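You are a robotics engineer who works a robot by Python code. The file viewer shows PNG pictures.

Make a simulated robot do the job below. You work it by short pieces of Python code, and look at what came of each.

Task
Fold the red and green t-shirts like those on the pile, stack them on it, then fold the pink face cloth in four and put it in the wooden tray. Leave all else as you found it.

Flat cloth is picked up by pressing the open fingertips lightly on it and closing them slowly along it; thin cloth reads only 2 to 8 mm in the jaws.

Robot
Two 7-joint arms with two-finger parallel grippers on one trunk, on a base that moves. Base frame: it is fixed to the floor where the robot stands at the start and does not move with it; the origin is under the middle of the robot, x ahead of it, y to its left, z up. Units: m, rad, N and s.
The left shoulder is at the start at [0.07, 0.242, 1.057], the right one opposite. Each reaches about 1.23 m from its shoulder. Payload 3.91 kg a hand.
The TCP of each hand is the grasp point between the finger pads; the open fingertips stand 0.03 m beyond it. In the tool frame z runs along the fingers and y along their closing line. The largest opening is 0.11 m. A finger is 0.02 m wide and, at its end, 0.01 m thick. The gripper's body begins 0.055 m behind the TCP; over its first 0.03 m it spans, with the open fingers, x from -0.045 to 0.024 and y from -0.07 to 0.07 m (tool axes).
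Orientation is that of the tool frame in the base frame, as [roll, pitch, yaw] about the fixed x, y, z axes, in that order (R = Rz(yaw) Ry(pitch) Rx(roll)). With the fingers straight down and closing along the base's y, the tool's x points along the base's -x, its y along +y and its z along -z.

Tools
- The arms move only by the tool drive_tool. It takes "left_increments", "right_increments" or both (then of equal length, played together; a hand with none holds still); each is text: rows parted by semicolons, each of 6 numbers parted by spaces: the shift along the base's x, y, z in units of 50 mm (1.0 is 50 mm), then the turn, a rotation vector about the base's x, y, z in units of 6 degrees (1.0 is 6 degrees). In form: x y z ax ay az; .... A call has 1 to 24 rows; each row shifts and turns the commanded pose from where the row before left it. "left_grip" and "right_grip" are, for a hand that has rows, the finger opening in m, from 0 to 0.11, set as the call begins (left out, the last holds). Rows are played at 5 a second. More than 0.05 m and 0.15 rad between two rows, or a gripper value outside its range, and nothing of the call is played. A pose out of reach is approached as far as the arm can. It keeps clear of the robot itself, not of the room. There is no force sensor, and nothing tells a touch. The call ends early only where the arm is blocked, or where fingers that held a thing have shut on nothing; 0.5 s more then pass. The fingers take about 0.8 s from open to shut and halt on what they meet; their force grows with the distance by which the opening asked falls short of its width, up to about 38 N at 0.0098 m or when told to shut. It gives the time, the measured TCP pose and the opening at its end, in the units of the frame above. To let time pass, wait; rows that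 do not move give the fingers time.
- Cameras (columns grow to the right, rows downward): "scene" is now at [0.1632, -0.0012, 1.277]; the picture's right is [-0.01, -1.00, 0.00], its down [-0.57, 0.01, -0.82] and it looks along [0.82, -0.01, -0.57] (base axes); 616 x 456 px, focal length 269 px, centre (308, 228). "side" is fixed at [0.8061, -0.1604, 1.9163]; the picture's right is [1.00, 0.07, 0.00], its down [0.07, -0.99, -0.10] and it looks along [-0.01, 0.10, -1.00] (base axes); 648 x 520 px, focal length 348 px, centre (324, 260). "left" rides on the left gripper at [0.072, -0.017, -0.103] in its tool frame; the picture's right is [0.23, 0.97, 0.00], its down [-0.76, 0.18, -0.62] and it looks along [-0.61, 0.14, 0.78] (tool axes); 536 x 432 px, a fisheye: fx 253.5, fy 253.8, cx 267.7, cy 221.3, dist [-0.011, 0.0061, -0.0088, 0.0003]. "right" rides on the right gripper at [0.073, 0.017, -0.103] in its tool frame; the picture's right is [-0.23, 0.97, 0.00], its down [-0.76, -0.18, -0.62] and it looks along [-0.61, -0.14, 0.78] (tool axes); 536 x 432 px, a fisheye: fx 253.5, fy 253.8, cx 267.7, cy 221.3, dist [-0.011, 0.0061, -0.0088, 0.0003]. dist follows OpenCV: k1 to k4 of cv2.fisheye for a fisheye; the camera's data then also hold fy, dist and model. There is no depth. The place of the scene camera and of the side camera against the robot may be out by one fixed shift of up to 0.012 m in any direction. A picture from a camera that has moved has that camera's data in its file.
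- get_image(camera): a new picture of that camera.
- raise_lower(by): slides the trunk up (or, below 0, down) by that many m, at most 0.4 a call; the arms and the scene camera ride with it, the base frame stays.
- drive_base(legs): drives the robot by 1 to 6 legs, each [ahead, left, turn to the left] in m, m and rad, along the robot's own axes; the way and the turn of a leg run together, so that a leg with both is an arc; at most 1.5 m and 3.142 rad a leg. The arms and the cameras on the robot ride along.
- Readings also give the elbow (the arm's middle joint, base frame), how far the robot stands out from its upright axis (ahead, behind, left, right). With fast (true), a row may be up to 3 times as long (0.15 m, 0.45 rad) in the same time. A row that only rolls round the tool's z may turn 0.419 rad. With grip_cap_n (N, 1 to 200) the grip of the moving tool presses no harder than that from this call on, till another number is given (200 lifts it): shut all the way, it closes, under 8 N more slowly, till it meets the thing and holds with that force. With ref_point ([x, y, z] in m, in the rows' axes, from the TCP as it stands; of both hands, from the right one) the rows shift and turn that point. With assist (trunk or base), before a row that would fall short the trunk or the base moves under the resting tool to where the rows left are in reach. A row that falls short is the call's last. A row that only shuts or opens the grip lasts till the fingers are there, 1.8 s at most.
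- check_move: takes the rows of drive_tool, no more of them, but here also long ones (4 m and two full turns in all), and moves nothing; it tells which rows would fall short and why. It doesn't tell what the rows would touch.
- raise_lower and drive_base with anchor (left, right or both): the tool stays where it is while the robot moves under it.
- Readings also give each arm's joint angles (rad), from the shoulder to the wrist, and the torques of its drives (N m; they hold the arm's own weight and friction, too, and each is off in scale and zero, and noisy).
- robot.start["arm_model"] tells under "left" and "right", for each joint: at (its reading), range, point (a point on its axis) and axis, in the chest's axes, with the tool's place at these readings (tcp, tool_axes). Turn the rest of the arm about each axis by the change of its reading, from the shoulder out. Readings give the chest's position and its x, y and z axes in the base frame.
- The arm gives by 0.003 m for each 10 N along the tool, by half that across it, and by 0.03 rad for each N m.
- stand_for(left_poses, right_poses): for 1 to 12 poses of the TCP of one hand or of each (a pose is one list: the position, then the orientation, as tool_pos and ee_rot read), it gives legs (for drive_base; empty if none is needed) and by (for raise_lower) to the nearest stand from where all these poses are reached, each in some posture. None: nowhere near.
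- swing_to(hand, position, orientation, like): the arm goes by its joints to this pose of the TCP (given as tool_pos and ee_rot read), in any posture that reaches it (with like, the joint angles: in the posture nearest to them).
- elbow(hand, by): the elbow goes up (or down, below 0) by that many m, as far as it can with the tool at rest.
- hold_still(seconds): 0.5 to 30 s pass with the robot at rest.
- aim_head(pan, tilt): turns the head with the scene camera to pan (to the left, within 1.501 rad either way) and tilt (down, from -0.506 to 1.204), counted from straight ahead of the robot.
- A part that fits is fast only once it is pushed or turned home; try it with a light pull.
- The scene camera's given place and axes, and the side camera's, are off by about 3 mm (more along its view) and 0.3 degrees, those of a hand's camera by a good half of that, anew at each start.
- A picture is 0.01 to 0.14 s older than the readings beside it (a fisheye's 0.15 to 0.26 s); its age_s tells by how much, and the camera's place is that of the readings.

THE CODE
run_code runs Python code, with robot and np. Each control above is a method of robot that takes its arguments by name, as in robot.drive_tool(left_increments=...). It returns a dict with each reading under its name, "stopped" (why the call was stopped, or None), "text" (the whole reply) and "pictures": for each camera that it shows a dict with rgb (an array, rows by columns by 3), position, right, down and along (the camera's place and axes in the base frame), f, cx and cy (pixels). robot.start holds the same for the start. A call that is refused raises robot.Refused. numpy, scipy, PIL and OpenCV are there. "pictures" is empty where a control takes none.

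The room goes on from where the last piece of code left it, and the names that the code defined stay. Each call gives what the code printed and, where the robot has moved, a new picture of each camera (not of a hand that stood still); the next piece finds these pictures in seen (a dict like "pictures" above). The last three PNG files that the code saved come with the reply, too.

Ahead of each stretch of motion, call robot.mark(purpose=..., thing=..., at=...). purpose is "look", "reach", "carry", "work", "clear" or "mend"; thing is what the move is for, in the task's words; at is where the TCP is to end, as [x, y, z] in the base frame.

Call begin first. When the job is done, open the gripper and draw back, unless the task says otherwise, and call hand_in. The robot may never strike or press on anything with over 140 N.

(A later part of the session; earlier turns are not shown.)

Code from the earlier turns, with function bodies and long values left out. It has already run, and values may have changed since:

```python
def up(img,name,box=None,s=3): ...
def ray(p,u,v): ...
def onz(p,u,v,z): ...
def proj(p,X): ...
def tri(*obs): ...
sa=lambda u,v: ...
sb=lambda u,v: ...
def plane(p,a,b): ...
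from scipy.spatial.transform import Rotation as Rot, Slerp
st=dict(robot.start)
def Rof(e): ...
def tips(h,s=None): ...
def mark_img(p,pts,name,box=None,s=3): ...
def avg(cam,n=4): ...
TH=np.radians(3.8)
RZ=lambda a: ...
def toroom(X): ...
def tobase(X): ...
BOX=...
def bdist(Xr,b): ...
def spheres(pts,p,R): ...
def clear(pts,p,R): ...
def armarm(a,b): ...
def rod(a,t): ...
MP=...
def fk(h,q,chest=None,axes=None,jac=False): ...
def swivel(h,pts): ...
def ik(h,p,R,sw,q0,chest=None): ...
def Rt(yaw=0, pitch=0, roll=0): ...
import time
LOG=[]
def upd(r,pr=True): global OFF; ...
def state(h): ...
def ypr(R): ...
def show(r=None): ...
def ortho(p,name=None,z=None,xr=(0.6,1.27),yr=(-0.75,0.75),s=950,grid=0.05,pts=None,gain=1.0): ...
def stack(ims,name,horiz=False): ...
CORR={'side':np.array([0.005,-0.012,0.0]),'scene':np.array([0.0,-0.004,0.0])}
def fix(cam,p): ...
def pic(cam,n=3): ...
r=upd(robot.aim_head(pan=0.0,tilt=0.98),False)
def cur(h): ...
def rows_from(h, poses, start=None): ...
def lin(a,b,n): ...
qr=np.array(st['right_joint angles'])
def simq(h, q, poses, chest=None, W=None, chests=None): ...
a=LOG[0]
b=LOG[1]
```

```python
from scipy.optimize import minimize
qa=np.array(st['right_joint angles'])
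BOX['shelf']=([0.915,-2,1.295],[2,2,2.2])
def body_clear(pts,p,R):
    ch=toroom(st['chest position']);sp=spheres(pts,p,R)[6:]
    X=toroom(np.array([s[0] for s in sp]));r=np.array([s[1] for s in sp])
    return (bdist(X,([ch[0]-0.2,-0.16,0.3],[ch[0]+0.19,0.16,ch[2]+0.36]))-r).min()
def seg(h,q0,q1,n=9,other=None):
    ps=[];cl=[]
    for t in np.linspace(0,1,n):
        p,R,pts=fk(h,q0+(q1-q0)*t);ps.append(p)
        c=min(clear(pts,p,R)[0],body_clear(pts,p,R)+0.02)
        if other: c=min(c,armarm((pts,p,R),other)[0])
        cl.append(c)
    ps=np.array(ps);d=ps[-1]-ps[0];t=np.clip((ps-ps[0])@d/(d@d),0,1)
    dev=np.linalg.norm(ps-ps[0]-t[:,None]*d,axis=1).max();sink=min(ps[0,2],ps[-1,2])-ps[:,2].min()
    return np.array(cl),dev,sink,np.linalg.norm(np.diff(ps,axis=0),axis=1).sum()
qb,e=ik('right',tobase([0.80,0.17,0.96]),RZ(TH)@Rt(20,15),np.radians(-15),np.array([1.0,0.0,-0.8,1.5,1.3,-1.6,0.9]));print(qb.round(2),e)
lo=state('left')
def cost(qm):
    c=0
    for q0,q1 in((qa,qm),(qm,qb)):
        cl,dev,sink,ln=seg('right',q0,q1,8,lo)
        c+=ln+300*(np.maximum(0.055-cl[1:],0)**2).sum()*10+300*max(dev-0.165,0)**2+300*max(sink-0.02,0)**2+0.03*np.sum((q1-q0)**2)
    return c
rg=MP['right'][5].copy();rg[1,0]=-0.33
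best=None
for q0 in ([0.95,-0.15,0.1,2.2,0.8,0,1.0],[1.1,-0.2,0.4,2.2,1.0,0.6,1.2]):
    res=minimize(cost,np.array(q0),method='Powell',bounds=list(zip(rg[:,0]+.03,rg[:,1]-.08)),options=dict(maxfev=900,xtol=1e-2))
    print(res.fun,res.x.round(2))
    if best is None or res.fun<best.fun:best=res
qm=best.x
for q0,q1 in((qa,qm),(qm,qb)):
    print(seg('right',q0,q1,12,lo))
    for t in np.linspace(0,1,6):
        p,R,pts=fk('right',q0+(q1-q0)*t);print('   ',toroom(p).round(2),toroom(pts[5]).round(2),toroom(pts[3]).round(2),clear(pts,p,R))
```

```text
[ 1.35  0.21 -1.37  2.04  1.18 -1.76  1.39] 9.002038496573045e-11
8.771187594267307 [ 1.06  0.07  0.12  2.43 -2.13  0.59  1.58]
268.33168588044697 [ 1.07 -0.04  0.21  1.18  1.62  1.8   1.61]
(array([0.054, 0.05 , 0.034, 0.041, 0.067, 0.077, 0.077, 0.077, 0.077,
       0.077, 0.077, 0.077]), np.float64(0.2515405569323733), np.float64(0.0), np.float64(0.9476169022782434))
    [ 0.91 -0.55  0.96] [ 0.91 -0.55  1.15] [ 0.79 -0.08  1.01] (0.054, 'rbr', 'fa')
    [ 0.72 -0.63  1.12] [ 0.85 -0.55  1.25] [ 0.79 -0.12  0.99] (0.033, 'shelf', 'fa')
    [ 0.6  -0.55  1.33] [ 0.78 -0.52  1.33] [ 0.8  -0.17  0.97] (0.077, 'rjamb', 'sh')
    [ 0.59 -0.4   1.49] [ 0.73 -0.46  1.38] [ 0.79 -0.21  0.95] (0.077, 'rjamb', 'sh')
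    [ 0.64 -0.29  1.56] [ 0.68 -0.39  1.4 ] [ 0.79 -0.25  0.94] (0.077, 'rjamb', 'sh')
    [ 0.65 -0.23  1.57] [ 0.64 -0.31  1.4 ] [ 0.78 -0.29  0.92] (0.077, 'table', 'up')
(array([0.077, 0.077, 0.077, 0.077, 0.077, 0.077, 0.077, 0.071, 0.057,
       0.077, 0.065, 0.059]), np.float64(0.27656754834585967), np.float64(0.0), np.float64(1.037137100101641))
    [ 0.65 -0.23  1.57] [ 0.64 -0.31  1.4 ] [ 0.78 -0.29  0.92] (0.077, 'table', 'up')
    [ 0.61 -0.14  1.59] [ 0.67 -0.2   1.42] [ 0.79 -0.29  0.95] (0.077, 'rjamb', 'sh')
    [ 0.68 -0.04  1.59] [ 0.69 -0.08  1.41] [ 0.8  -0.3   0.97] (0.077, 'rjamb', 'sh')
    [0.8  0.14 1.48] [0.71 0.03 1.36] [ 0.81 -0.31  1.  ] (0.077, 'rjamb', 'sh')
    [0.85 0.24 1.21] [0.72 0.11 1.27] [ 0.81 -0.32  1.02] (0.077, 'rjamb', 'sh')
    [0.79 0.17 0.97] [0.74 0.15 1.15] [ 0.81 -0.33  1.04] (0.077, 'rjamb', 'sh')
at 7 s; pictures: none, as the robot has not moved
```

```python
BLO=np.array([b[0] for b in BOX.values()]);BHI=np.array([b[1] for b in BOX.values()]);BN=list(BOX)
TU=np.linspace(.15,1,9)[:,None];TF=np.linspace(.1,1,9)[:,None]
HL=np.array([[0,0,-0.14],[-0.01,-.045,-0.08],[-0.01,.045,-0.08],[0.08,0,-0.115]])
RAD=np.r_[0.07,[0.06]*9,[0.052]*9,0.045,0.035,0.035,0.028];NAM=['sh']+['up']*9+['fa']*9+['hand']*3+['cam']
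def sph(pts,p,R):
    sh,el,wr=pts[1],pts[3],pts[5]
    return np.vstack([sh,sh+(el-sh)*TU,el+(wr-el)*TF,p+HL@R.T])
def clearf(pts,p,R,tip=False):
    X=toroom(sph(pts,p,R));r=RAD
    if tip: X=np.vstack([X,toroom(p+np.array([[0,.06,.025],[0,-.06,.025]])@R.T)]);r=np.r_[RAD,.012,.012]
    D=np.linalg.norm(np.maximum(np.maximum(BLO[:,None]-X,X-BHI[:,None]),0),axis=-1)-r
    return D
def seg(h,q0,q1,n=9,other=None):
    ps=[];cl=[];ch=toroom(st['chest position'])
    XO=None if other is None else sph(*other)
    for t in np.linspace(0,1,n):
        p,R,pts=fk(h,q0+(q1-q0)*t);ps.append(p);X=sph(pts,p,R)
        c=min(clearf(pts,p,R,True).min(),(bdist(toroom(X[6:]),([ch[0]-0.2,-0.16,0.3],[ch[0]+0.19,0.16,ch[2]+0.36]))-RAD[6:]).min()+0.02)
        if other: c=min(c,(np.linalg.norm(X[:,None]-XO[None],axis=-1)-RAD[:,None]-RAD[None]).min())
        cl.append(c)
    ps=np.array(ps);d=ps[-1]-ps[0];t=np.clip((ps-ps[0])@d/(d@d),0,1)
    dev=np.linalg.norm(ps-ps[0]-t[:,None]*d,axis=1).max();sink=min(ps[0,2],ps[-1,2])-ps[:,2].min()
    return np.array(cl),dev,sink,np.linalg.norm(np.diff(ps,axis=0),axis=1).sum()
def cost(x):
    qs=[qa]+list(x.reshape(-1,7))+[qb];c=0
    for q0,q1 in zip(qs[:-1],qs[1:]):
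        cl,dev,sink,ln=seg('right',q0,q1,8,lo)
        c+=ln+1500*(np.maximum(0.06-cl[1:],0)**2).sum()+300*max(dev-0.16,0)**2+300*max(sink-0.02,0)**2+0.02*np.sum((q1-q0)**2)
    return c
t0=time.time();sol=[]
for x0 in ([0.95,-0.1,0.1,2.3,0.5,0.3,1.3],[1.06,0.07,0.12,2.43,-1,0.6,1.5],[0.9,-0.1,0,2.3,0,-0.5,1.0]):
    res=minimize(cost,np.array(x0),method='L-BFGS-B',bounds=list(zip(rg[:,0]+.03,rg[:,1]-.08)),options=dict(maxfun=700,eps=1e-4))
    print(res.fun,res.x.round(2),time.time()-t0);sol.append(res)
best=min(sol,key=lambda r:r.fun);qm=best.x
for q0,q1 in((qa,qm),(qm,qb)):
    print(seg('right',q0,q1,12,lo))
    for t in np.linspace(0,1,6):
        p,R,pts=fk('right',q0+(q1-q0)*t);print('   ',toroom(p).round(2),toroom(pts[5]).round(2),toroom(pts[3]).round(2),clear(pts,p,R))
```

```text
12.618580278839232 [ 1.   -0.23 -0.17  2.43  0.02 -0.01  1.54] 2.8570492267608643
9.914265894293731 [ 1.01 -0.18  0.14  2.43 -1.62  0.9   1.66] 4.956727981567383
12.86287517392535 [ 1.02 -0.28 -0.15  2.43  0.22 -0.18  1.15] 6.064701557159424
(array([0.05409469, 0.05309985, 0.0332482 , 0.02872867, 0.04418078,
       0.06677489, 0.07734258, 0.07734264, 0.0773427 , 0.07734276,
       0.06873263, 0.05747066]), np.float64(0.23063847774426358), np.float64(0.0), np.float64(0.9257875914156752))
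    [ 0.91 -0.55  0.96] [ 0.91 -0.55  1.15] [ 0.79 -0.08  1.01] (0.054, 'rbr', 'fa')
    [ 0.75 -0.6   1.09] [ 0.86 -0.53  1.23] [ 0.79 -0.1   0.99] (0.03, 'shelf', 'fa')
    [ 0.63 -0.54  1.27] [ 0.81 -0.49  1.3 ] [ 0.78 -0.12  0.97] (0.053, 'shelf', 'fa')
    [ 0.58 -0.4   1.41] [ 0.76 -0.42  1.35] [ 0.78 -0.13  0.95] (0.077, 'rjamb', 'sh')
    [ 0.59 -0.25  1.49] [ 0.71 -0.35  1.38] [ 0.77 -0.14  0.92] (0.077, 'rjamb', 'sh')
    [ 0.62 -0.15  1.52] [ 0.66 -0.27  1.37] [ 0.76 -0.16  0.9 ] (0.057, 'table', 'up')
(array([0.05747066, 0.07151   , 0.07734272, 0.07734264, 0.07734256,
       0.07734248, 0.0773424 , 0.07734232, 0.05619774, 0.07734216,
       0.06792207, 0.05850158]), np.float64(0.2866947888619517), np.float64(0.0), np.float64(1.0279322766210237))
    [ 0.62 -0.15  1.52] [ 0.66 -0.27  1.37] [ 0.76 -0.16  0.9 ] (0.057, 'table', 'up')
    [ 0.57 -0.1   1.57] [ 0.67 -0.16  1.41] [ 0.78 -0.19  0.93] (0.077, 'rjamb', 'sh')
    [0.64 0.01 1.59] [ 0.67 -0.05  1.41] [ 0.8  -0.22  0.96] (0.077, 'rjamb', 'sh')
    [0.75 0.19 1.48] [0.68 0.05 1.36] [ 0.81 -0.25  0.99] (0.077, 'rjamb', 'sh')
    [0.8  0.28 1.21] [0.71 0.13 1.27] [ 0.81 -0.29  1.01] (0.077, 'rjamb', 'sh')
    [0.79 0.17 0.97] [0.74 0.15 1.15] [ 0.81 -0.33  1.04] (0.077, 'rjamb', 'sh')
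at 7 s; pictures: none, as the robot has not moved
```

```python
pr,Rr_=cur('right')
q1,e=ik('right',np.array(st['right_tool_pos']),Rof(st['right_ee_rot']),np.radians(-151),qa);print(q1.round(2),e)
ch0=np.array(st['chest position']);DZ=0.23
o=simq('right',q1,[cur('right')]*10,chests=[ch0+[0,0,DZ*t] for t in np.linspace(0,1,10)])
for k in o[::3]: print(k[0].round(2),toroom(k[1][3]).round(2))
ol=simq('left',st['left_joint angles'],[cur('left')]*10,chests=[ch0+[0,0,DZ*t] for t in np.linspace(0,1,10)])
print(ol[-1][0].round(2),toroom(ol[-1][1][3]).round(2))
keep=dict(st);st['chest position']=list(ch0+[0,0,DZ])
qa2=o[-1][0];lo2=ol[-1][1:4]
def plan2(h,qa,qb,lo,x0s):
    rg=MP[h][5].copy();rg[1,0]=-0.33
    def cost(x):
        qs=[qa]+list(x.reshape(-1,7))+[qb];c=0
        for q0,q1 in zip(qs[:-1],qs[1:]):
            cl,dev,sink,ln=seg(h,q0,q1,8,lo)
            c+=ln+1500*(np.maximum(0.06-cl[1:],0)**2).sum()+300*max(dev-0.15,0)**2+300*max(sink-0.02,0)**2+0.02*np.sum((q1-q0)**2)
        return c
    sol=[minimize(cost,np.array(x0),method='L-BFGS-B',bounds=list(zip(rg[:,0]+.03,rg[:,1]-.08))*(len(x0)//7),options=dict(maxfun=900,eps=1e-4)) for x0 in x0s]
    b=min(sol,key=lambda r:r.fun);print([round(s.fun,2) for s in sol],b.x.round(2))
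    qs=[qa]+list(b.x.reshape(-1,7))+[qb]
    for q0,q1 in zip(qs[:-1],qs[1:]):
        cl,dev,sink,ln=seg(h,q0,q1,12,lo);print(cl.round(3),dev,sink,ln)
        for t in np.linspace(0,1,6):
            p,R,pts=fk(h,q0+(q1-q0)*t);print('   ',toroom(p).round(2),toroom(pts[5]).round(2),toroom(pts[3]).round(2),clear(pts,p,R))
    return qs
qb2,e=ik('right',tobase([0.80,0.15,0.93]),RZ(TH)@Rt(20,15),np.radians(-35),np.array([1.0,0.0,-0.8,1.5,1.3,-1.6,0.9]));print(qb2.round(2),e)
qs=plan2('right',qa2,qb2,lo2,[[0.2,-0.1,0.1,1.8,0.5,0.0,1.0],[0.3,-0.1,0.1,1.6,1.0,0.2,1.2]])
st.update(keep)
```

```text
[ 1.16 -0.34  1.09  1.84  1.88  1.98  1.79] 4.921322852522368e-14
[ 1.16 -0.33  1.09  1.84  1.88  1.98  1.79] [ 0.78 -0.1   0.96]
[ 1.09 -0.35  1.15  1.83  1.96  1.9   1.83] [ 0.76 -0.09  1.  ]
[ 1.02 -0.37  1.2   1.8   2.04  1.81  1.86] [ 0.74 -0.09  1.05]
[ 0.96 -0.37  1.26  1.74  2.12  1.72  1.9 ] [ 0.72 -0.09  1.09]
[ 1.08  0.37 -1.23  1.35  1.1  -1.61  0.89] [0.75 0.4  1.15]
[ 0.82  0.26 -1.33  1.95  0.64 -1.71  1.11] 1.1285347496564553e-13
[np.float64(7.34), np.float64(9.43)] [-0.04  0.18 -0.61  1.81  0.92  1.88  0.51]
[0.053 0.044 0.038 0.038 0.043 0.047 0.041 0.045 0.059 0.073 0.062 0.025] 0.15204962048057155 0.0 0.6381669694348302
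    [ 0.91 -0.55  0.96] [ 0.91 -0.55  1.15] [ 0.72 -0.09  1.09] (0.053, 'rbr', 'fa')
    [ 0.88 -0.6   1.03] [ 0.93 -0.52  1.2 ] [ 0.67 -0.14  1.01] (0.045, 'shelf', 'fa')
    [ 0.88 -0.58  1.09] [ 0.96 -0.44  1.19] [ 0.6  -0.19  0.94] (0.048, 'shelf', 'fa')
    [ 0.88 -0.48  1.11] [ 0.95 -0.3   1.12] [ 0.52 -0.23  0.89] (0.069, 'shelf', 'cam')
    [ 0.84 -0.33  1.06] [ 0.88 -0.16  1.  ] [ 0.41 -0.28  0.85] (0.077, 'rjamb', 'sh')
    [ 0.73 -0.18  0.98] [ 0.71 -0.03  0.86] [ 0.3  -0.33  0.84] (0.025, 'table', 'fa')
[0.025 0.046 0.063 0.077 0.077 0.066 0.045 0.034 0.041 0.057 0.077 0.077] 0.19240088590998058 0.0 0.7708267486109579
    [ 0.73 -0.18  0.98] [ 0.71 -0.03  0.86] [ 0.3  -0.33  0.84] (0.025, 'table', 'fa')
    [ 0.84 -0.02  1.08] [0.74 0.02 0.93] [ 0.39 -0.33  0.85] (0.074, 'table', 'fa')
    [0.86 0.16 1.12] [0.76 0.06 0.99] [ 0.47 -0.34  0.88] (0.077, 'rjamb', 'sh')
    [0.82 0.27 1.06] [0.76 0.1  1.05] [ 0.55 -0.34  0.91] (0.077, 'rjamb', 'sh')
    [0.79 0.26 0.97] [0.75 0.12 1.09] [ 0.62 -0.35  0.96] (0.077, 'rjamb', 'sh')
    [0.79 0.15 0.94] [0.74 0.13 1.12] [ 0.68 -0.35  1.02] (0.077, 'rjamb', 'sh')
at 7 s; pictures: none, as the robot has not moved
```

```python
def plan2(h,qa,qb,lo,x0s,need=0.045):
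    rg=MP[h][5].copy();rg[1,0]=-0.33
    def cost(x):
        qs=[qa]+list(x.reshape(-1,7))+[qb];c=0
        for q0,q1 in zip(qs[:-1],qs[1:]):
            cl,dev,sink,ln=seg(h,q0,q1,8,lo)
            c+=ln+600*(np.maximum(need-cl[1:],0)**2).sum()+300*max(dev-0.15,0)**2+300*max(sink-0.02,0)**2+0.02*np.sum((q1-q0)**2)
        return c
    sol=[minimize(cost,np.array(x0),method='SLSQP',bounds=list(zip(rg[:,0]+.03,rg[:,1]-.08))*(len(x0)//7),options=dict(maxiter=80,eps=1e-4)) for x0 in x0s]
    b=min(sol,key=lambda r:r.fun);print([round(s.fun,2) for s in sol],b.x.round(2))
    qs=[qa]+list(b.x.reshape(-1,7))+[qb]
    for q0,q1 in zip(qs[:-1],qs[1:]):
        cl,dev,sink,ln=seg(h,q0,q1,12,lo);print(cl.round(3),dev,sink,ln)
        for t in np.linspace(0,1,6):
            p,R,pts=fk(h,q0+(q1-q0)*t);print('   ',toroom(p).round(2),toroom(pts[5]).round(2),toroom(pts[3]).round(2),clear(pts,p,R))
    return qs
st['chest position']=list(ch0+[0,0,DZ])
qs=plan2('right',qa2,qb2,lo2,[[0.1,-0.05,0.0,1.75,1.57,0.0,1.5],[0.0,-0.1,0.2,1.7,1.8,0.2,1.7]])
qs=plan2('right',qa2,qb2,lo2,[[0.1,-0.15,0.3,1.7,2.4,0.6,2.4, 0.1,0.0,-0.3,1.75,0.9,-0.5,0.9]])
st.update(keep)
```

```text
[np.float64(2.66), np.float64(2.42)] [-0.03  0.16 -0.48  1.84  1.9   0.96 -0.82]
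[0.053 0.045 0.027 0.03  0.041 0.046 0.039 0.043 0.056 0.07  0.073 0.032] 0.1543877419902532 0.0 0.7098893863371455
    [ 0.91 -0.55  0.96] [ 0.91 -0.55  1.15] [ 0.72 -0.09  1.09] (0.053, 'rbr', 'fa')
    [ 0.92 -0.62  1.02] [ 0.93 -0.53  1.19] [ 0.67 -0.14  1.01] (0.042, 'rbr', 'hand')
    [ 0.96 -0.61  1.08] [ 0.94 -0.46  1.19] [ 0.6  -0.19  0.94] (0.042, 'rbr', 'cam')
    [ 1.   -0.51  1.08] [ 0.94 -0.34  1.13] [ 0.52 -0.23  0.89] (0.077, 'rjamb', 'sh')
    [ 1.   -0.35  1.01] [ 0.88 -0.2   1.02] [ 0.42 -0.28  0.85] (0.077, 'rjamb', 'sh')
    [ 0.91 -0.16  0.88] [ 0.74 -0.08  0.89] [ 0.31 -0.32  0.84] (0.032, 'table', 'cam')
[0.032 0.061 0.077 0.077 0.071 0.056 0.05  0.055 0.062 0.075 0.077 0.077] 0.16988813295608246 0.0 0.751062970018627
    [ 0.91 -0.16  0.88] [ 0.74 -0.08  0.89] [ 0.31 -0.32  0.84] (0.032, 'table', 'cam')
    [0.94 0.03 1.02] [ 0.77 -0.01  0.96] [ 0.39 -0.33  0.85] (0.077, 'rjamb', 'sh')
    [0.87 0.2  1.08] [0.78 0.04 1.02] [ 0.48 -0.33  0.88] (0.077, 'rjamb', 'sh')
    [0.79 0.27 1.04] [0.77 0.09 1.07] [ 0.55 -0.34  0.92] (0.077, 'rjamb', 'sh')
    [0.76 0.25 0.96] [0.76 0.12 1.1 ] [ 0.62 -0.35  0.96] (0.077, 'rjamb', 'sh')
    [0.79 0.15 0.94] [0.74 0.13 1.12] [ 0.68 -0.35  1.02] (0.077, 'rjamb', 'sh')
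[np.float64(1.32)] [ 0.36 -0.01 -0.12  1.27  1.16  1.67  1.65  0.17  0.47 -0.65  1.84  0.97
  0.04  1.39]
[0.053 0.041 0.047 0.058 0.062 0.076 0.068 0.059 0.051 0.045 0.043 0.045] 0.09761057229185499 0.0 0.34324051743482414
    [ 0.91 -0.55  0.96] [ 0.91 -0.55  1.15] [ 0.72 -0.09  1.09] (0.053, 'rbr', 'fa')
    [ 0.93 -0.58  0.99] [ 0.97 -0.52  1.17] [ 0.7  -0.12  1.04] (0.05, 'rbr', 'fa')
    [ 0.96 -0.57  1.02] [ 1.02 -0.46  1.16] [ 0.66 -0.15  1.  ] (0.071, 'rbr', 'hand')
    [ 0.99 -0.53  1.04] [ 1.06 -0.37  1.11] [ 0.62 -0.18  0.96] (0.077, 'rjamb', 'sh')
    [ 1.01 -0.46  1.02] [ 1.06 -0.27  1.01] [ 0.57 -0.21  0.92] (0.077, 'rjamb', 'sh')
    [ 1.01 -0.35  0.96] [ 1.01 -0.18  0.88] [ 0.51 -0.24  0.89] (0.045, 'table', 'fa')
[0.045 0.052 0.053 0.054 0.056 0.06  0.063 0.066 0.067 0.059 0.051 0.044] 0.11830435399393611 0.0 0.4295356599864302
    [ 1.01 -0.35  0.96] [ 1.01 -0.18  0.88] [ 0.51 -0.24  0.89] (0.045, 'table', 'fa')
    [ 1.05 -0.33  1.01] [ 0.99 -0.19  0.9 ] [ 0.49 -0.29  0.88] (0.053, 'table', 'fa')
    [ 1.07 -0.28  1.03] [ 0.95 -0.19  0.91] [ 0.47 -0.34  0.88] (0.057, 'table', 'fa')
    [ 1.06 -0.2   1.03] [ 0.91 -0.18  0.92] [ 0.45 -0.38  0.88] (0.065, 'table', 'fa')
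    [ 1.02 -0.12  1.  ] [ 0.86 -0.18  0.92] [ 0.43 -0.43  0.89] (0.061, 'rjamb', 'up')
    [ 0.94 -0.05  0.94] [ 0.8  -0.17  0.92] [ 0.4  -0.48  0.9 ] (0.044, 'rjamb', 'up')
[0.044 0.054 0.065 0.072 0.077 0.077 0.077 0.077 0.077 0.077 0.077 0.077] 0.06003957910145532 0.012675654344975307 0.32011222279351265
    [ 0.94 -0.05  0.94] [ 0.8  -0.17  0.92] [ 0.4  -0.48  0.9 ] (0.044, 'rjamb', 'up')
    [0.92 0.06 0.94] [ 0.81 -0.09  0.97] [ 0.46 -0.45  0.91] (0.066, 'rjamb', 'up')
    [0.87 0.14 0.94] [ 0.81 -0.02  1.01] [ 0.52 -0.43  0.92] (0.077, 'rjamb', 'sh')
    [0.83 0.17 0.93] [0.79 0.04 1.06] [ 0.58 -0.4   0.95] (0.077, 'rjamb', 'sh')
    [0.8  0.18 0.93] [0.77 0.09 1.09] [ 0.64 -0.38  0.98] (0.077, 'rjamb', 'sh')
    [0.79 0.15 0.94] [0.74 0.13 1.12] [ 0.68 -0.35  1.02] (0.077, 'rjamb', 'sh')
at 7 s; pictures: none, as the robot has not moved
```

```python
BOX['pile']=([0.69,-0.51,0.7],[0.96,-0.29,0.83]);BOX['tray']=([0.99,-0.55,0.7],[1.24,-0.30,0.865])
BLO=np.array([b[0] for b in BOX.values()]);BHI=np.array([b[1] for b in BOX.values()]);BN=list(BOX)
robot.mark(purpose='reach',thing='red t-shirt',at=list(tobase([0.82,0.2,0.93])))
r=upd(robot.elbow(hand='right',by=-0.06))
r=upd(robot.raise_lower(by=0.23,anchor='both'))
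```

```text
t 7.8 base [0.2217, 0.0103, 0.064] chest [0.2318, 0.0082, 1.1498]
left [1.096 0.102 0.948] ypr [ 4. -0. -0.] gap 0.11 elb [0.757, 0.457, 1.018] sw -24 (0.087, 'back', 'fa') q [ 1.28  0.38 -1.13  1.46  1.24 -1.85  0.96]
right [ 0.9562 -0.4845  0.949 ] ypr [ 4. -0. -0.] gap 0.11 elb [0.778, -0.056, 0.951] sw -150 (0.051, 'rbr', 'fa') q [ 1.14 -0.33  1.07  1.84  1.9   2.    1.8 ]
armarm (0.216, 'cam', 'up')
t 9.6 base [0.2217, 0.0103, 0.064] chest [0.2324, 0.0084, 1.2323]
left [1.096  0.1021 0.9479] ypr [ 4. -0. -0.] gap 0.11 elb [0.744, 0.459, 1.062] sw -23 (0.088, 'back', 'fa') q [ 1.2   0.39 -1.16  1.44  1.18 -1.77  0.95]
right [ 0.9563 -0.484   0.948 ] ypr [ 4. -0. -0.] gap 0.11 elb [0.756, -0.047, 0.995] sw -151 (0.052, 'rbr', 'fa') q [ 1.07 -0.35  1.13  1.83  2.    1.91  1.84]
armarm (0.215, 'cam', 'up')
at 10 s; pictures: scene, side
```

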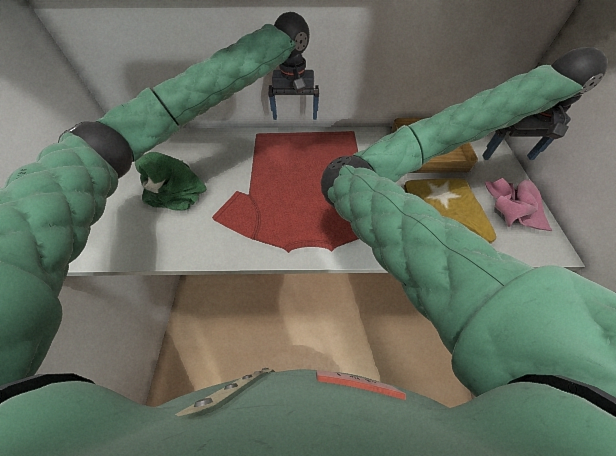

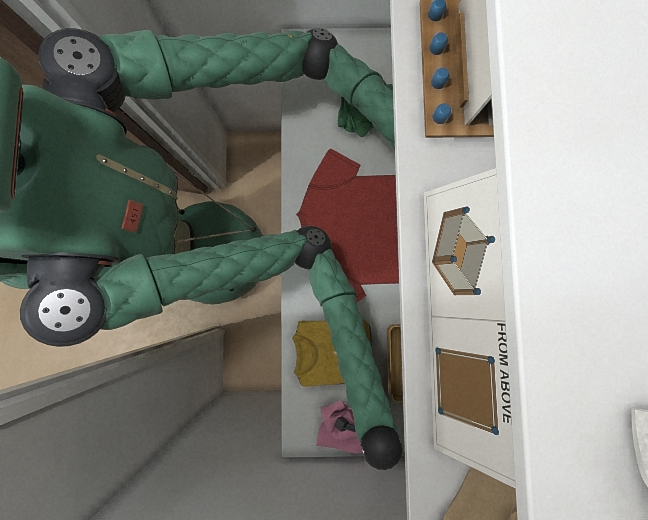

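```python
print(r['text']);print({k:v for k,v in r.items() if k not in LOG[0] and k not in('text','pictures')})
qa=np.array(st['right_joint angles']);lo=state('left')
qb2,e=ik('right',tobase([0.80,0.15,0.93]),RZ(TH)@Rt(20,15),np.radians(-25),np.array([1.0,0.0,-0.8,1.5,1.3,-1.6,0.9]));print(qb2.round(2),e)
qs=plan2('right',qa,qb2,lo,[[0.8,-0.1,0.3,1.3,1.9,1.2,1.65,0.8,0.1,-0.3,1.3,1.3,0.0,1.39],[0.36,-0.01,-0.12,1.27,1.16,1.67,1.65,0.17,0.47,-0.65,1.84,0.97,0.04,1.39],[0.9,0.1,0.1,1.0,1.9,1.3,1.65,1.0,0.3,-0.9,1.4,1.3,0.0,1.39]],need=0.05)
```

```text
time_s: 9.6
left_tool_pos: [1.096, 0.1021, 0.9479]
left_ee_rot: [3.142, -0.002, -3.075]
left_finger_gap: 0.11
left_joint angles: [1.203, 0.387, -1.164, 1.445, 1.185, -1.766, 0.946]
left_joint torques: [41.71, 0.84, 17.28, 8.15, -0.01, -0.11, -0.44]
left_elbow: [0.744, 0.459, 1.062]
right_tool_pos: [0.9563, -0.484, 0.948]
right_ee_rot: [3.142, -0.002, -3.075]
right_finger_gap: 0.11
right_joint angles: [1.066, -0.349, 1.133, 1.829, 1.998, 1.906, 1.843]
right_joint torques: [48.33, -3.01, -19.41, 6.21, -0.26, 0.25, 0.35]
right_elbow: [0.756, -0.047, 0.995]
right hand out of reach, approached as far as the arm can: row 1
trunk travel left (down, up): [-0.678, 0.262]
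robot x, y, heading: [0.2217, 0.0103, 0.064]
stands out: [0.94, 0.27, 0.51, 0.61]
chest position: [0.2324, 0.0084, 1.2323]
chest axes: [[0.9977, 0.0662, -0.0111], [-0.0662, 0.9978, -0.0002], [0.0111, 0.0009, 0.9999]]
head pan, tilt: [-0.002, 0.979]
{'right hand out of reach, approached as far as the arm can': 'row 1'}
[ 1.09  0.25 -1.35  2.05  0.93 -1.79  1.28] 6.06544603363404e-12
[np.float64(4.23), np.float64(3.75), np.float64(3.68)] [ 0.76 -0.3   0.36  1.24 -0.69  1.93  2.92  1.04  0.79 -1.49  1.96 -0.29
  1.93  1.67]
[0.054 0.052 0.067 0.077 0.077 0.077 0.077 0.058 0.04  0.043 0.045 0.038] 0.13562142783574382 0.0 0.5878203434316767
    [ 0.91 -0.55  0.96] [ 0.91 -0.55  1.15] [ 0.75 -0.1   1.  ] (0.054, 'rbr', 'fa')
    [ 0.89 -0.55  0.99] [ 0.98 -0.5   1.15] [ 0.74 -0.1   0.97] (0.071, 'rbr', 'fa')
    [ 0.88 -0.52  1.07] [ 1.04 -0.44  1.14] [ 0.73 -0.1   0.95] (0.077, 'rjamb', 'sh')
    [ 0.92 -0.44  1.15] [ 1.09 -0.37  1.11] [ 0.71 -0.1   0.92] (0.077, 'rjamb', 'sh')
    [ 0.98 -0.31  1.19] [ 1.13 -0.28  1.07] [ 0.69 -0.1   0.9 ] (0.057, 'back', 'fa')
    [ 1.04 -0.14  1.15] [ 1.15 -0.2   1.01] [ 0.67 -0.1   0.88] (0.038, 'back', 'fa')
[0.038 0.04  0.036 0.022 0.017 0.03  0.044 0.04  0.049 0.068 0.077 0.046] 0.16297085467670297 0.0 0.591064535518993
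    [ 1.04 -0.14  1.15] [ 1.15 -0.2   1.01] [ 0.67 -0.1   0.88] (0.038, 'back', 'fa')
    [ 0.99 -0.1   1.24] [ 1.13 -0.19  1.15] [ 0.71 -0.2   0.89] (0.044, 'pile', 'up')
    [ 0.91 -0.05  1.24] [ 1.08 -0.13  1.21] [ 0.72 -0.31  0.91] (0.022, 'shelf', 'hand')
    [ 0.84 -0.03  1.17] [ 1.02 -0.09  1.17] [ 0.72 -0.41  0.94] (0.054, 'pile', 'up')
    [ 0.76 -0.07  1.07] [ 0.95 -0.09  1.07] [ 0.69 -0.51  0.98] (0.077, 'rjamb', 'sh')
    [ 0.67 -0.15  0.98] [ 0.85 -0.16  0.95] [ 0.64 -0.61  1.03] (0.046, 'rwall', 'up')
[0.046 0.066 0.077 0.077 0.077 0.067 0.056 0.046 0.038 0.04  0.055 0.077] 0.12830172024545097 0.0002076393232876006 0.6090581741456723
    [ 0.67 -0.15  0.98] [ 0.85 -0.16  0.95] [ 0.64 -0.61  1.03] (0.046, 'rwall', 'up')
    [0.71 0.02 1.04] [ 0.85 -0.09  0.98] [ 0.68 -0.56  1.01] (0.077, 'rjamb', 'sh')
    [0.8  0.15 1.06] [ 0.83 -0.03  1.01] [ 0.71 -0.51  1.01] (0.077, 'rjamb', 'sh')
    [0.86 0.21 1.02] [0.81 0.03 1.04] [ 0.73 -0.46  1.  ] (0.077, 'rjamb', 'sh')
    [0.85 0.21 0.96] [0.78 0.09 1.08] [ 0.75 -0.41  1.  ] (0.077, 'rjamb', 'sh')
    [0.79 0.15 0.94] [0.74 0.13 1.12] [ 0.77 -0.35  1.  ] (0.077, 'rjamb', 'sh')
at 10 s; pictures: none, as the robot has not moved
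```

```python
ch1=np.array(st['chest position']);DZ=0.16
ol=simq('left',st['left_joint angles'],[cur('left')]*6,chests=[ch1+[0,0,DZ*t] for t in np.linspace(0,1,6)]);lo2=ol[-1][1:4]
keep=dict(st)
st['chest position']=list(ch1+[0,0,DZ])
qb2,e=ik('right',tobase([0.80,0.15,0.93]),RZ(TH)@Rt(20,15),np.radians(-35),np.array([1.0,0.0,-0.8,1.5,1.3,-1.6,0.9]))
def ev(x,pr=False):
    qs=[qa]+list(x.reshape(-1,7))+[qb2];c=0
    for n,(q0,q1) in enumerate(zip(qs[:-1],qs[1:])):
        st['chest position']=list(ch1+[0,0,DZ*(n>0)])
        cl,dev,sink,ln=seg('right',q0,q1,12 if pr else 8,lo2 if n else lo)
        c+=ln+800*(np.maximum(0.06-cl[(n==0):],0)**2).sum()+300*max(dev-0.14,0)**2+300*max(sink-0.02,0)**2+0.03*np.sum((q1-q0)**2)
        if pr:
            print(cl.round(3),dev,sink,ln)
            for t in np.linspace(0,1,6):
                p,R,pts=fk('right',q0+(q1-q0)*t);print('   ',toroom(p).round(2),toroom(pts[5]).round(2),toroom(pts[3]).round(2),clear(pts,p,R))
    return c
bd=list(zip(rg[:,0]+.03,rg[:,1]-.08))*2
sol=[minimize(ev,np.array(x0),method='SLSQP',bounds=bd,options=dict(maxiter=80,eps=1e-4)) for x0 in ([0.8,-0.2,0.7,1.5,2.2,1.5,2.0,0.17,0.3,-0.6,1.84,1.3,0.04,1.39],[0.8,-0.2,0.8,1.4,1.8,1.6,1.8,0.1,0.1,-0.2,1.8,1.5,0.3,1.5],[0.8,-0.25,0.9,1.5,2.0,1.7,1.8,0.4,0.4,-0.9,1.7,1.2,-0.1,1.3])]
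b=min(sol,key=lambda r:r.fun);print([round(s.fun,2) for s in sol],b.x.round(2));ev(b.x,True)
st.update(keep)
```

```text
[np.float64(1.95), np.float64(1.85), np.float64(2.22)] [ 0.82 -0.24  0.64  1.29  1.03  1.75  0.41  0.06  0.19 -0.47  1.77  1.47
 -0.04  0.15]
[0.054 0.048 0.051 0.063 0.077 0.076 0.075 0.075 0.07  0.065 0.06  0.053] 0.019221121497065636 0.00154820286091506 0.11486421355594868
    [ 0.91 -0.55  0.96] [ 0.91 -0.55  1.15] [ 0.75 -0.1   1.  ] (0.054, 'rbr', 'fa')
    [ 0.93 -0.55  0.95] [ 0.97 -0.52  1.14] [ 0.74 -0.11  0.97] (0.053, 'rbr', 'fa')
    [ 0.94 -0.56  0.96] [ 1.02 -0.49  1.12] [ 0.74 -0.12  0.95] (0.077, 'rjamb', 'sh')
    [ 0.96 -0.55  0.97] [ 1.06 -0.46  1.09] [ 0.72 -0.12  0.93] (0.077, 'rjamb', 'sh')
    [ 0.98 -0.54  0.98] [ 1.1  -0.42  1.06] [ 0.71 -0.13  0.91] (0.073, 'table', 'up')
    [ 1.01 -0.52  0.98] [ 1.13 -0.37  1.01] [ 0.7  -0.14  0.89] (0.053, 'table', 'up')
[0.058 0.057 0.06  0.061 0.056 0.056 0.056 0.056 0.061 0.058 0.06  0.059] 0.13954117374538086 0.0 0.7045475862998344
    [ 1.01 -0.52  1.14] [ 1.13 -0.37  1.17] [ 0.7  -0.14  1.05] (0.058, 'shelf', 'cam')
    [ 1.05 -0.54  1.17] [ 1.09 -0.36  1.14] [ 0.65 -0.18  0.99] (0.062, 'shelf', 'cam')
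    [ 1.09 -0.48  1.17] [ 1.05 -0.31  1.1 ] [ 0.59 -0.22  0.94] (0.077, 'rjamb', 'sh')
    [ 1.12 -0.36  1.13] [ 1.   -0.25  1.05] [ 0.52 -0.26  0.9 ] (0.072, 'pile', 'fa')
    [ 1.09 -0.19  1.05] [ 0.91 -0.18  0.98] [ 0.44 -0.3   0.87] (0.057, 'pile', 'fa')
    [ 0.96 -0.01  0.93] [ 0.8  -0.11  0.91] [ 0.35 -0.34  0.86] (0.059, 'table', 'fa')
[0.059 0.075 0.077 0.077 0.067 0.057 0.058 0.061 0.07  0.077 0.077 0.077] 0.10342476061752434 0.0 0.4265580819427291
    [ 0.96 -0.01  0.93] [ 0.8  -0.11  0.91] [ 0.35 -0.34  0.86] (0.059, 'table', 'fa')
    [0.92 0.13 0.99] [ 0.81 -0.03  0.97] [ 0.43 -0.34  0.88] (0.077, 'rjamb', 'sh')
    [0.85 0.21 0.99] [0.81 0.03 1.03] [ 0.5  -0.34  0.9 ] (0.077, 'rjamb', 'sh')
    [0.8  0.23 0.97] [0.79 0.08 1.08] [ 0.57 -0.34  0.94] (0.077, 'rjamb', 'sh')
    [0.78 0.21 0.94] [0.77 0.11 1.11] [ 0.63 -0.35  0.98] (0.077, 'rjamb', 'sh')
    [0.79 0.15 0.94] [0.74 0.13 1.12] [ 0.68 -0.35  1.03] (0.077, 'rjamb', 'sh')
at 10 s; pictures: none, as the robot has not moved
```

```python
for l in LOG:
    for h in('left','right'):
        p,R,pts=fk(h,l[h+'_joint angles'],l['chest position'],l['chest axes'])
        print(h,toroom(np.array(l[h+'_tool_pos'])-p).round(4),toroom(Rot.from_matrix(Rof(l[h+'_ee_rot'])@R.T).as_rotvec()).round(4),(np.array(l[h+'_elbow'])-pts[3]).round(3))
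def swing(h,q):
    p,R,pts=fk(h,q);p0,R0,_=fk(h,st[h+'_joint angles'])
    p=p+np.array(st[h+'_tool_pos'])-p0;R=Rof(st[h+'_ee_rot'])@R0.T@R
    r=robot.swing_to(hand=h,position=[float(x) for x in p],orientation=[float(x) for x in Rot.from_matrix(R).as_euler('xyz')],like=[float(x) for x in q])
    return upd(r)
v1=b.x[:7].copy();v2=b.x[7:].copy()
r=swing('right',v1)
```

```text
left [ 0.011  -0.0004 -0.01  ] [-0.0012  0.0097 -0.0005] [ 0.001 -0.001  0.   ]
right [ 0.0115  0.0007 -0.0085] [-0.0006  0.0126  0.0011] [-0.     0.001 -0.   ]
left [ 0.0098  0.0006 -0.0113] [0.     0.0122 0.0017] [-0.001 -0.    -0.   ]
right [ 0.0105  0.0002 -0.0085] [-0.0012  0.0104  0.0023] [-0.001 -0.     0.   ]
left [ 0.01    0.0007 -0.011 ] [ 0.0006  0.0116 -0.    ] [-0.001 -0.     0.001]
right [ 0.0103  0.0002 -0.0088] [-0.0011  0.0116  0.0023] [-0.001 -0.    -0.001]
left [ 0.0101  0.0007 -0.0104] [-0.0019  0.0116  0.0022] [-0.001  0.     0.   ]
right [ 0.0103  0.0002 -0.0085] [-0.0017  0.0106  0.0009] [-0.001 -0.     0.   ]
left [ 0.009   0.0013 -0.0114] [0.0006 0.0131 0.0018] [-0.002  0.001 -0.   ]
right [ 0.0087 -0.     -0.0084] [-0.0018  0.0113  0.001 ] [-0.002 -0.001 -0.001]
Traceback (most recent call last):
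  File "code21", line 12, in <module>
    r=swing('right',v1)
  File "code21", line 9, in swing
    r=robot.swing_to(hand=h,position=[float(x) for x in p],orientation=[float(x) for x in Rot.from_matrix(R).as_euler('xyz')],like=[float(x) for x in q])
Refused: it found no way there; nothing moved
at 10 s; pictures: scene, side
```

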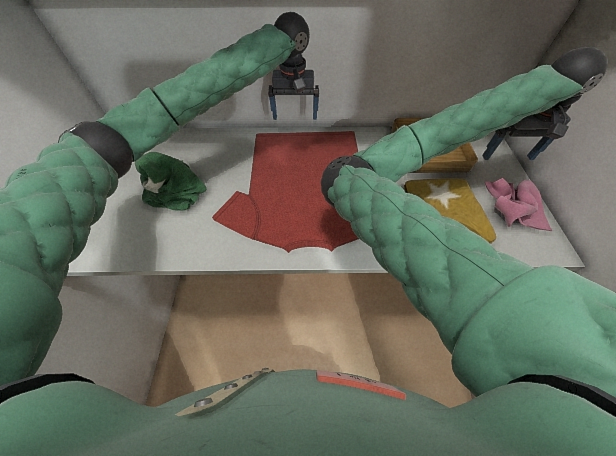

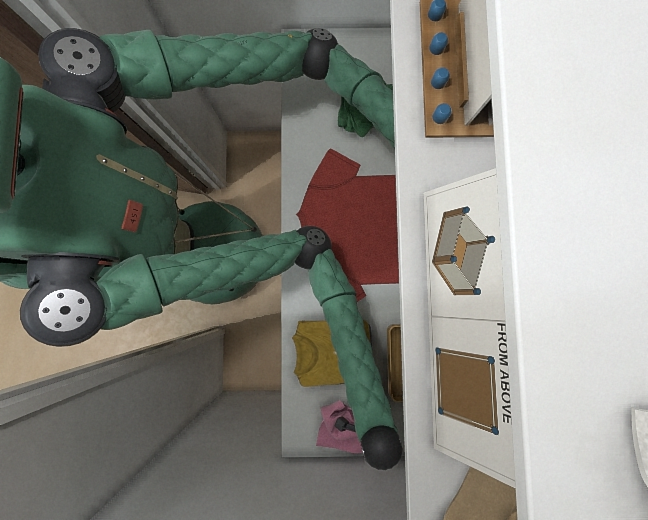

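```python
keep=dict(st)
bd=[list(x) for x in zip(rg[:,0]+.03,rg[:,1]-.08)]+[list(x) for x in zip(rg[:,0]+.03,rg[:,1]-.08)]
bd[1][0]=-0.12;bd[6]=[1.2,2.6];bd[8][0]=0.12;bd[12]=[-0.6,-0.2];bd[13]=[0.6,2.2]
sol=[minimize(ev,np.array(x0),method='SLSQP',bounds=bd,options=dict(maxiter=80,eps=1e-4)) for x0 in ([0.85,-0.1,0.7,1.3,1.6,1.5,1.6,0.17,0.3,-0.6,1.84,1.3,-0.25,1.39],[0.9,-0.1,0.6,1.3,1.2,1.7,1.3,0.1,0.2,-0.4,1.8,1.5,-0.25,1.0],[0.9,-0.1,0.6,1.2,2.0,1.5,1.8,0.4,0.4,-0.9,1.7,1.2,-0.25,1.3])]
b=min(sol,key=lambda r:r.fun);print([round(s.fun,2) for s in sol],b.x.round(2));ev(b.x,True)
st.update(keep)
```

```text
[np.float64(2.47), np.float64(3.46), np.float64(2.55)] [ 0.8  -0.12  0.41  1.27  1.37  1.93  2.21  0.03  0.16 -0.52  1.82  1.11
 -0.2   1.55]
[0.054 0.043 0.044 0.054 0.069 0.072 0.07  0.067 0.065 0.061 0.051 0.041] 0.031235100018855107 0.0 0.14939208457665695
    [ 0.91 -0.55  0.96] [ 0.91 -0.55  1.15] [ 0.75 -0.1   1.  ] (0.054, 'rbr', 'fa')
    [ 0.94 -0.55  0.97] [ 0.97 -0.53  1.16] [ 0.75 -0.12  0.97] (0.045, 'rbr', 'fa')
    [ 0.96 -0.55  0.98] [ 1.02 -0.5   1.15] [ 0.74 -0.14  0.95] (0.075, 'rbr', 'fa')
    [ 0.99 -0.55  0.99] [ 1.07 -0.45  1.14] [ 0.73 -0.16  0.93] (0.077, 'rjamb', 'sh')
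    [ 1.01 -0.53  0.99] [ 1.11 -0.41  1.1 ] [ 0.71 -0.18  0.9 ] (0.063, 'table', 'up')
    [ 1.04 -0.51  0.98] [ 1.14 -0.36  1.04] [ 0.7  -0.2   0.88] (0.041, 'table', 'up')
[0.041 0.048 0.058 0.059 0.061 0.06  0.056 0.066 0.059 0.067 0.075 0.059] 0.1453207013653415 0.0 0.7551430225810989
    [ 1.04 -0.51  1.14] [ 1.14 -0.36  1.2 ] [ 0.7  -0.2   1.04] (0.041, 'back', 'fa')
    [ 1.07 -0.51  1.17] [ 1.1  -0.32  1.15] [ 0.64 -0.22  0.98] (0.06, 'shelf', 'cam')
    [ 1.11 -0.43  1.18] [ 1.05 -0.26  1.1 ] [ 0.58 -0.25  0.93] (0.077, 'rjamb', 'sh')
    [ 1.12 -0.28  1.13] [ 0.98 -0.2   1.03] [ 0.5  -0.27  0.9 ] (0.071, 'pile', 'fa')
    [ 1.06 -0.1   1.04] [ 0.88 -0.13  0.97] [ 0.42 -0.29  0.87] (0.075, 'pile', 'fa')
    [0.91 0.07 0.93] [ 0.76 -0.06  0.92] [ 0.34 -0.32  0.86] (0.059, 'rjamb', 'up')
[0.059 0.073 0.077 0.077 0.069 0.059 0.058 0.06  0.067 0.077 0.077 0.077] 0.09173171794865859 0.0 0.32417938532188484
    [0.91 0.07 0.93] [ 0.76 -0.06  0.92] [ 0.34 -0.32  0.86] (0.059, 'rjamb', 'up')
    [0.87 0.17 0.97] [0.78 0.   0.98] [ 0.42 -0.32  0.87] (0.077, 'rjamb', 'sh')
    [0.83 0.23 0.97] [0.78 0.05 1.04] [ 0.49 -0.33  0.9 ] (0.077, 'rjamb', 'sh')
    [0.79 0.24 0.96] [0.77 0.09 1.08] [ 0.56 -0.34  0.93] (0.077, 'rjamb', 'sh')
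    [0.78 0.21 0.94] [0.76 0.12 1.11] [ 0.63 -0.35  0.98] (0.077, 'rjamb', 'sh')
    [0.79 0.15 0.94] [0.74 0.13 1.12] [ 0.68 -0.35  1.03] (0.077, 'rjamb', 'sh')
at 10 s; pictures: none, as the robot has not moved
```

```python
v1=b.x[:7].copy();v2=b.x[7:].copy()
v1[3]+=0.03;v1[0]+=0.02
print(seg('right',qa,v1,12,lo))
r=swing('right',v1)
```

```text
(array([0.05382013, 0.04310165, 0.04242234, 0.05187361, 0.06589927,
       0.07748742, 0.07748748, 0.07748753, 0.07739673, 0.06788324,
       0.05761248, 0.04434918]), np.float64(0.030719518771057566), np.float64(0.0), np.float64(0.15372379821482166))
Traceback (most recent call last):
  File "code23", line 5, in <module>
    r=swing('right',v1)
  File "code21", line 9, in swing
    r=robot.swing_to(hand=h,position=[float(x) for x in p],orientation=[float(x) for x in Rot.from_matrix(R).as_euler('xyz')],like=[float(x) for x in q])
Refused: it found no way there; nothing moved
at 10 s; pictures: scene, side
```

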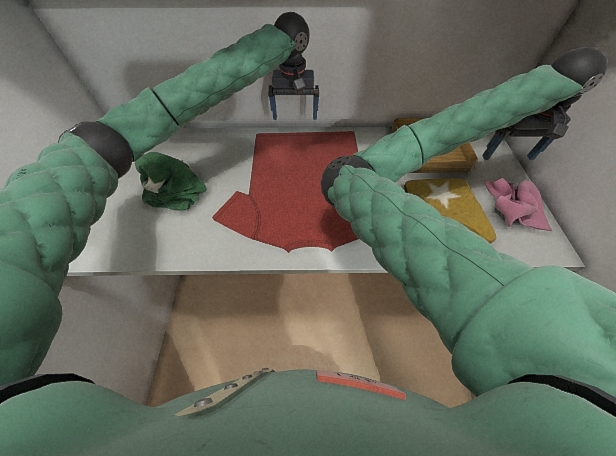

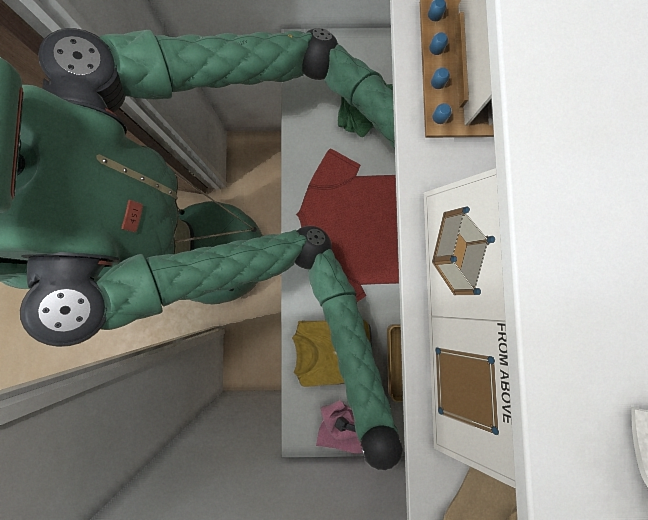

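```python
def jpath(h,q0,q1,n):
    p0,R0,_=fk(h,st[h+'_joint angles']);out=[]
    for t in np.linspace(0,1,n+1)[1:]:
        p,R,_=fk(h,q0+(q1-q0)*t)
        out.append((toroom(p+np.array(st[h+'_tool_pos'])-p0),RZ(-TH)@Rof(st[h+'_ee_rot'])@R0.T@R))
    return out
ps=jpath('right',qa,v1,10)
print(robot.check_move(right_increments=rows_from('right',ps))['text'])
for o in simq('right',qa,ps): print('  ',o[0].round(2),toroom(o[1][3]).round(2),clear(o[1],o[2],o[3]),round(o[4],3))
for tgt in ([1.04,-0.55,0.93],[1.05,-0.5,0.93]):
  for Rg in (Rt(0,0,-10),Rt(0,10,-20)):
    ps2=lin(cur('right'),(tgt,Rg),5)
    print(robot.check_move(right_increments=rows_from('right',ps2))['text'])
    o=simq('right',qa,ps2)[-1];print('  ',o[0].round(2),toroom(o[1][3]).round(2),clear(o[1],o[2],o[3]),round(o[4],3))
```

```text
every row is in reach
   [ 1.06 -0.33  1.08  1.77  1.91  1.89  1.87] [ 0.75 -0.1   0.99] (0.041, 'rbr', 'fa') 0.0
   [ 1.05 -0.32  1.03  1.72  1.83  1.88  1.9 ] [ 0.75 -0.11  0.99] (0.045, 'rbr', 'fa') 0.0
   [ 1.03 -0.31  0.98  1.66  1.75  1.86  1.94] [ 0.75 -0.11  0.98] (0.058, 'rbr', 'fa') 0.0
   [ 1.02 -0.3   0.92  1.61  1.67  1.85  1.98] [ 0.75 -0.12  0.98] (0.074, 'rbr', 'fa') 0.0
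   [ 1.   -0.29  0.87  1.56  1.59  1.84  2.02] [ 0.75 -0.12  0.97] (0.077, 'rjamb', 'sh') 0.0
   [ 0.98 -0.28  0.82  1.5   1.51  1.82  2.06] [ 0.74 -0.13  0.96] (0.077, 'rjamb', 'sh') 0.0
   [ 0.96 -0.27  0.76  1.45  1.44  1.81  2.1 ] [ 0.74 -0.13  0.95] (0.077, 'rjamb', 'sh') 0.0
   [ 0.93 -0.25  0.71  1.4   1.36  1.81  2.15] [ 0.73 -0.14  0.94] (0.067, 'back', 'fa') 0.0
   [ 0.91 -0.24  0.65  1.35  1.28  1.8   2.2 ] [ 0.73 -0.14  0.93] (0.05, 'back', 'fa') 0.0
   [ 0.88 -0.23  0.6   1.29  1.2   1.8   2.24] [ 0.72 -0.15  0.92] (0.035, 'back', 'fa') 0.0
every row is in reach
   [ 1.07 -0.31  1.07  1.55  1.98  1.71  2.08] [ 0.76 -0.12  1.  ] (0.069, 'rbr', 'fa') 0.0
every row is in reach
   [ 1.   -0.37  1.02  1.66  2.07  1.51  2.11] [ 0.74 -0.08  0.97] (0.077, 'rjamb', 'sh') 0.0
every row is in reach
   [ 1.07 -0.38  1.05  1.57  1.96  1.71  2.13] [ 0.75 -0.08  1.  ] (0.077, 'rjamb', 'sh') 0.0
every row is in reach
   [ 0.93 -0.39  0.89  1.67  2.1   1.58  2.21] [ 0.71 -0.07  0.94] (0.077, 'rjamb', 'sh') 0.0
at 10 s; pictures: scene, side
```

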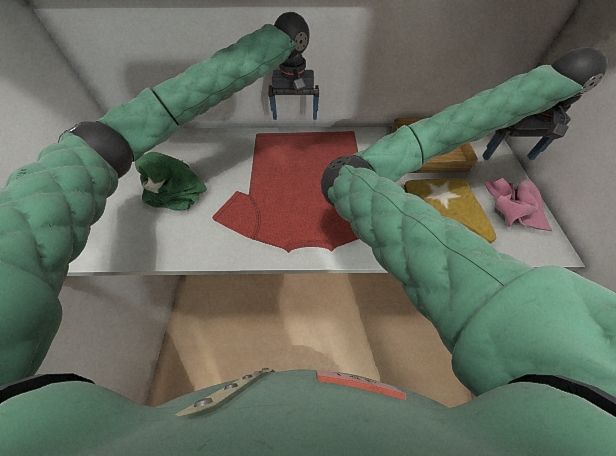

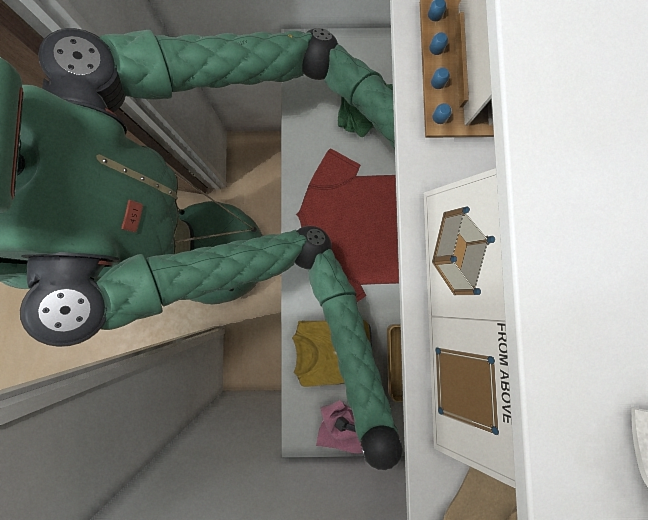

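```python
ps=[(p+np.array([-0.015,0,-0.025])*(i+1)/10,R) for i,(p,R) in enumerate(ps)]
o=simq('right',qa,ps)[-1];print(o[0].round(2),toroom(o[1][3]).round(2),clear(o[1],o[2],o[3]))
r=upd(robot.drive_tool(right_increments=rows_from('right',ps)))
pts,p,R=state('right');print(clear(pts+[0,0,0.16],p+[0,0,0.16],R))
if clear(pts+[0,0,0.16],p+[0,0,0.16],R)[0]>0.035:
    r=upd(robot.raise_lower(by=0.16,anchor='left'))
```

```text
[ 0.84 -0.24  0.61  1.33  1.21  1.78  2.26] [ 0.7  -0.14  0.9 ] (0.05, 'back', 'fa')
t 12.7 base [0.2217, 0.0103, 0.064] chest [0.2329, 0.0087, 1.2316]
left [1.096  0.1018 0.948 ] ypr [ 4. -0. -0.] gap 0.11 elb [0.744, 0.459, 1.062] sw -23 (0.088, 'back', 'fa') q [ 1.2   0.39 -1.16  1.45  1.18 -1.77  0.95]
right [ 1.0584 -0.4413  0.9788] ypr [-21. -31. -68.] gap 0.11 elb [0.711, -0.091, 0.902] sw -125 (0.052, 'back', 'fa') q [ 0.84 -0.25  0.61  1.34  1.21  1.77  2.26]
armarm (0.214, 'hand', 'fa')
(0.042, 'shelf', 'fa')
t 15.8 base [0.2217, 0.0103, 0.064] chest [0.2346, 0.0089, 1.3919]
left [1.0955 0.1022 0.9481] ypr [ 4. -0. -0.] gap 0.11 elb [0.72, 0.446, 1.155] sw -22 (0.088, 'back', 'fa') q [ 1.07  0.37 -1.24  1.35  1.08 -1.59  0.89]
right [ 1.0588 -0.4416  1.1379] ypr [-21. -31. -68.] gap 0.11 elb [0.709, -0.091, 1.06] sw -125 (0.043, 'shelf', 'fa') q [ 0.84 -0.25  0.61  1.34  1.22  1.77  2.26]
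armarm (0.222, 'cam', 'fa')
at 16 s; pictures: scene, right, side
```

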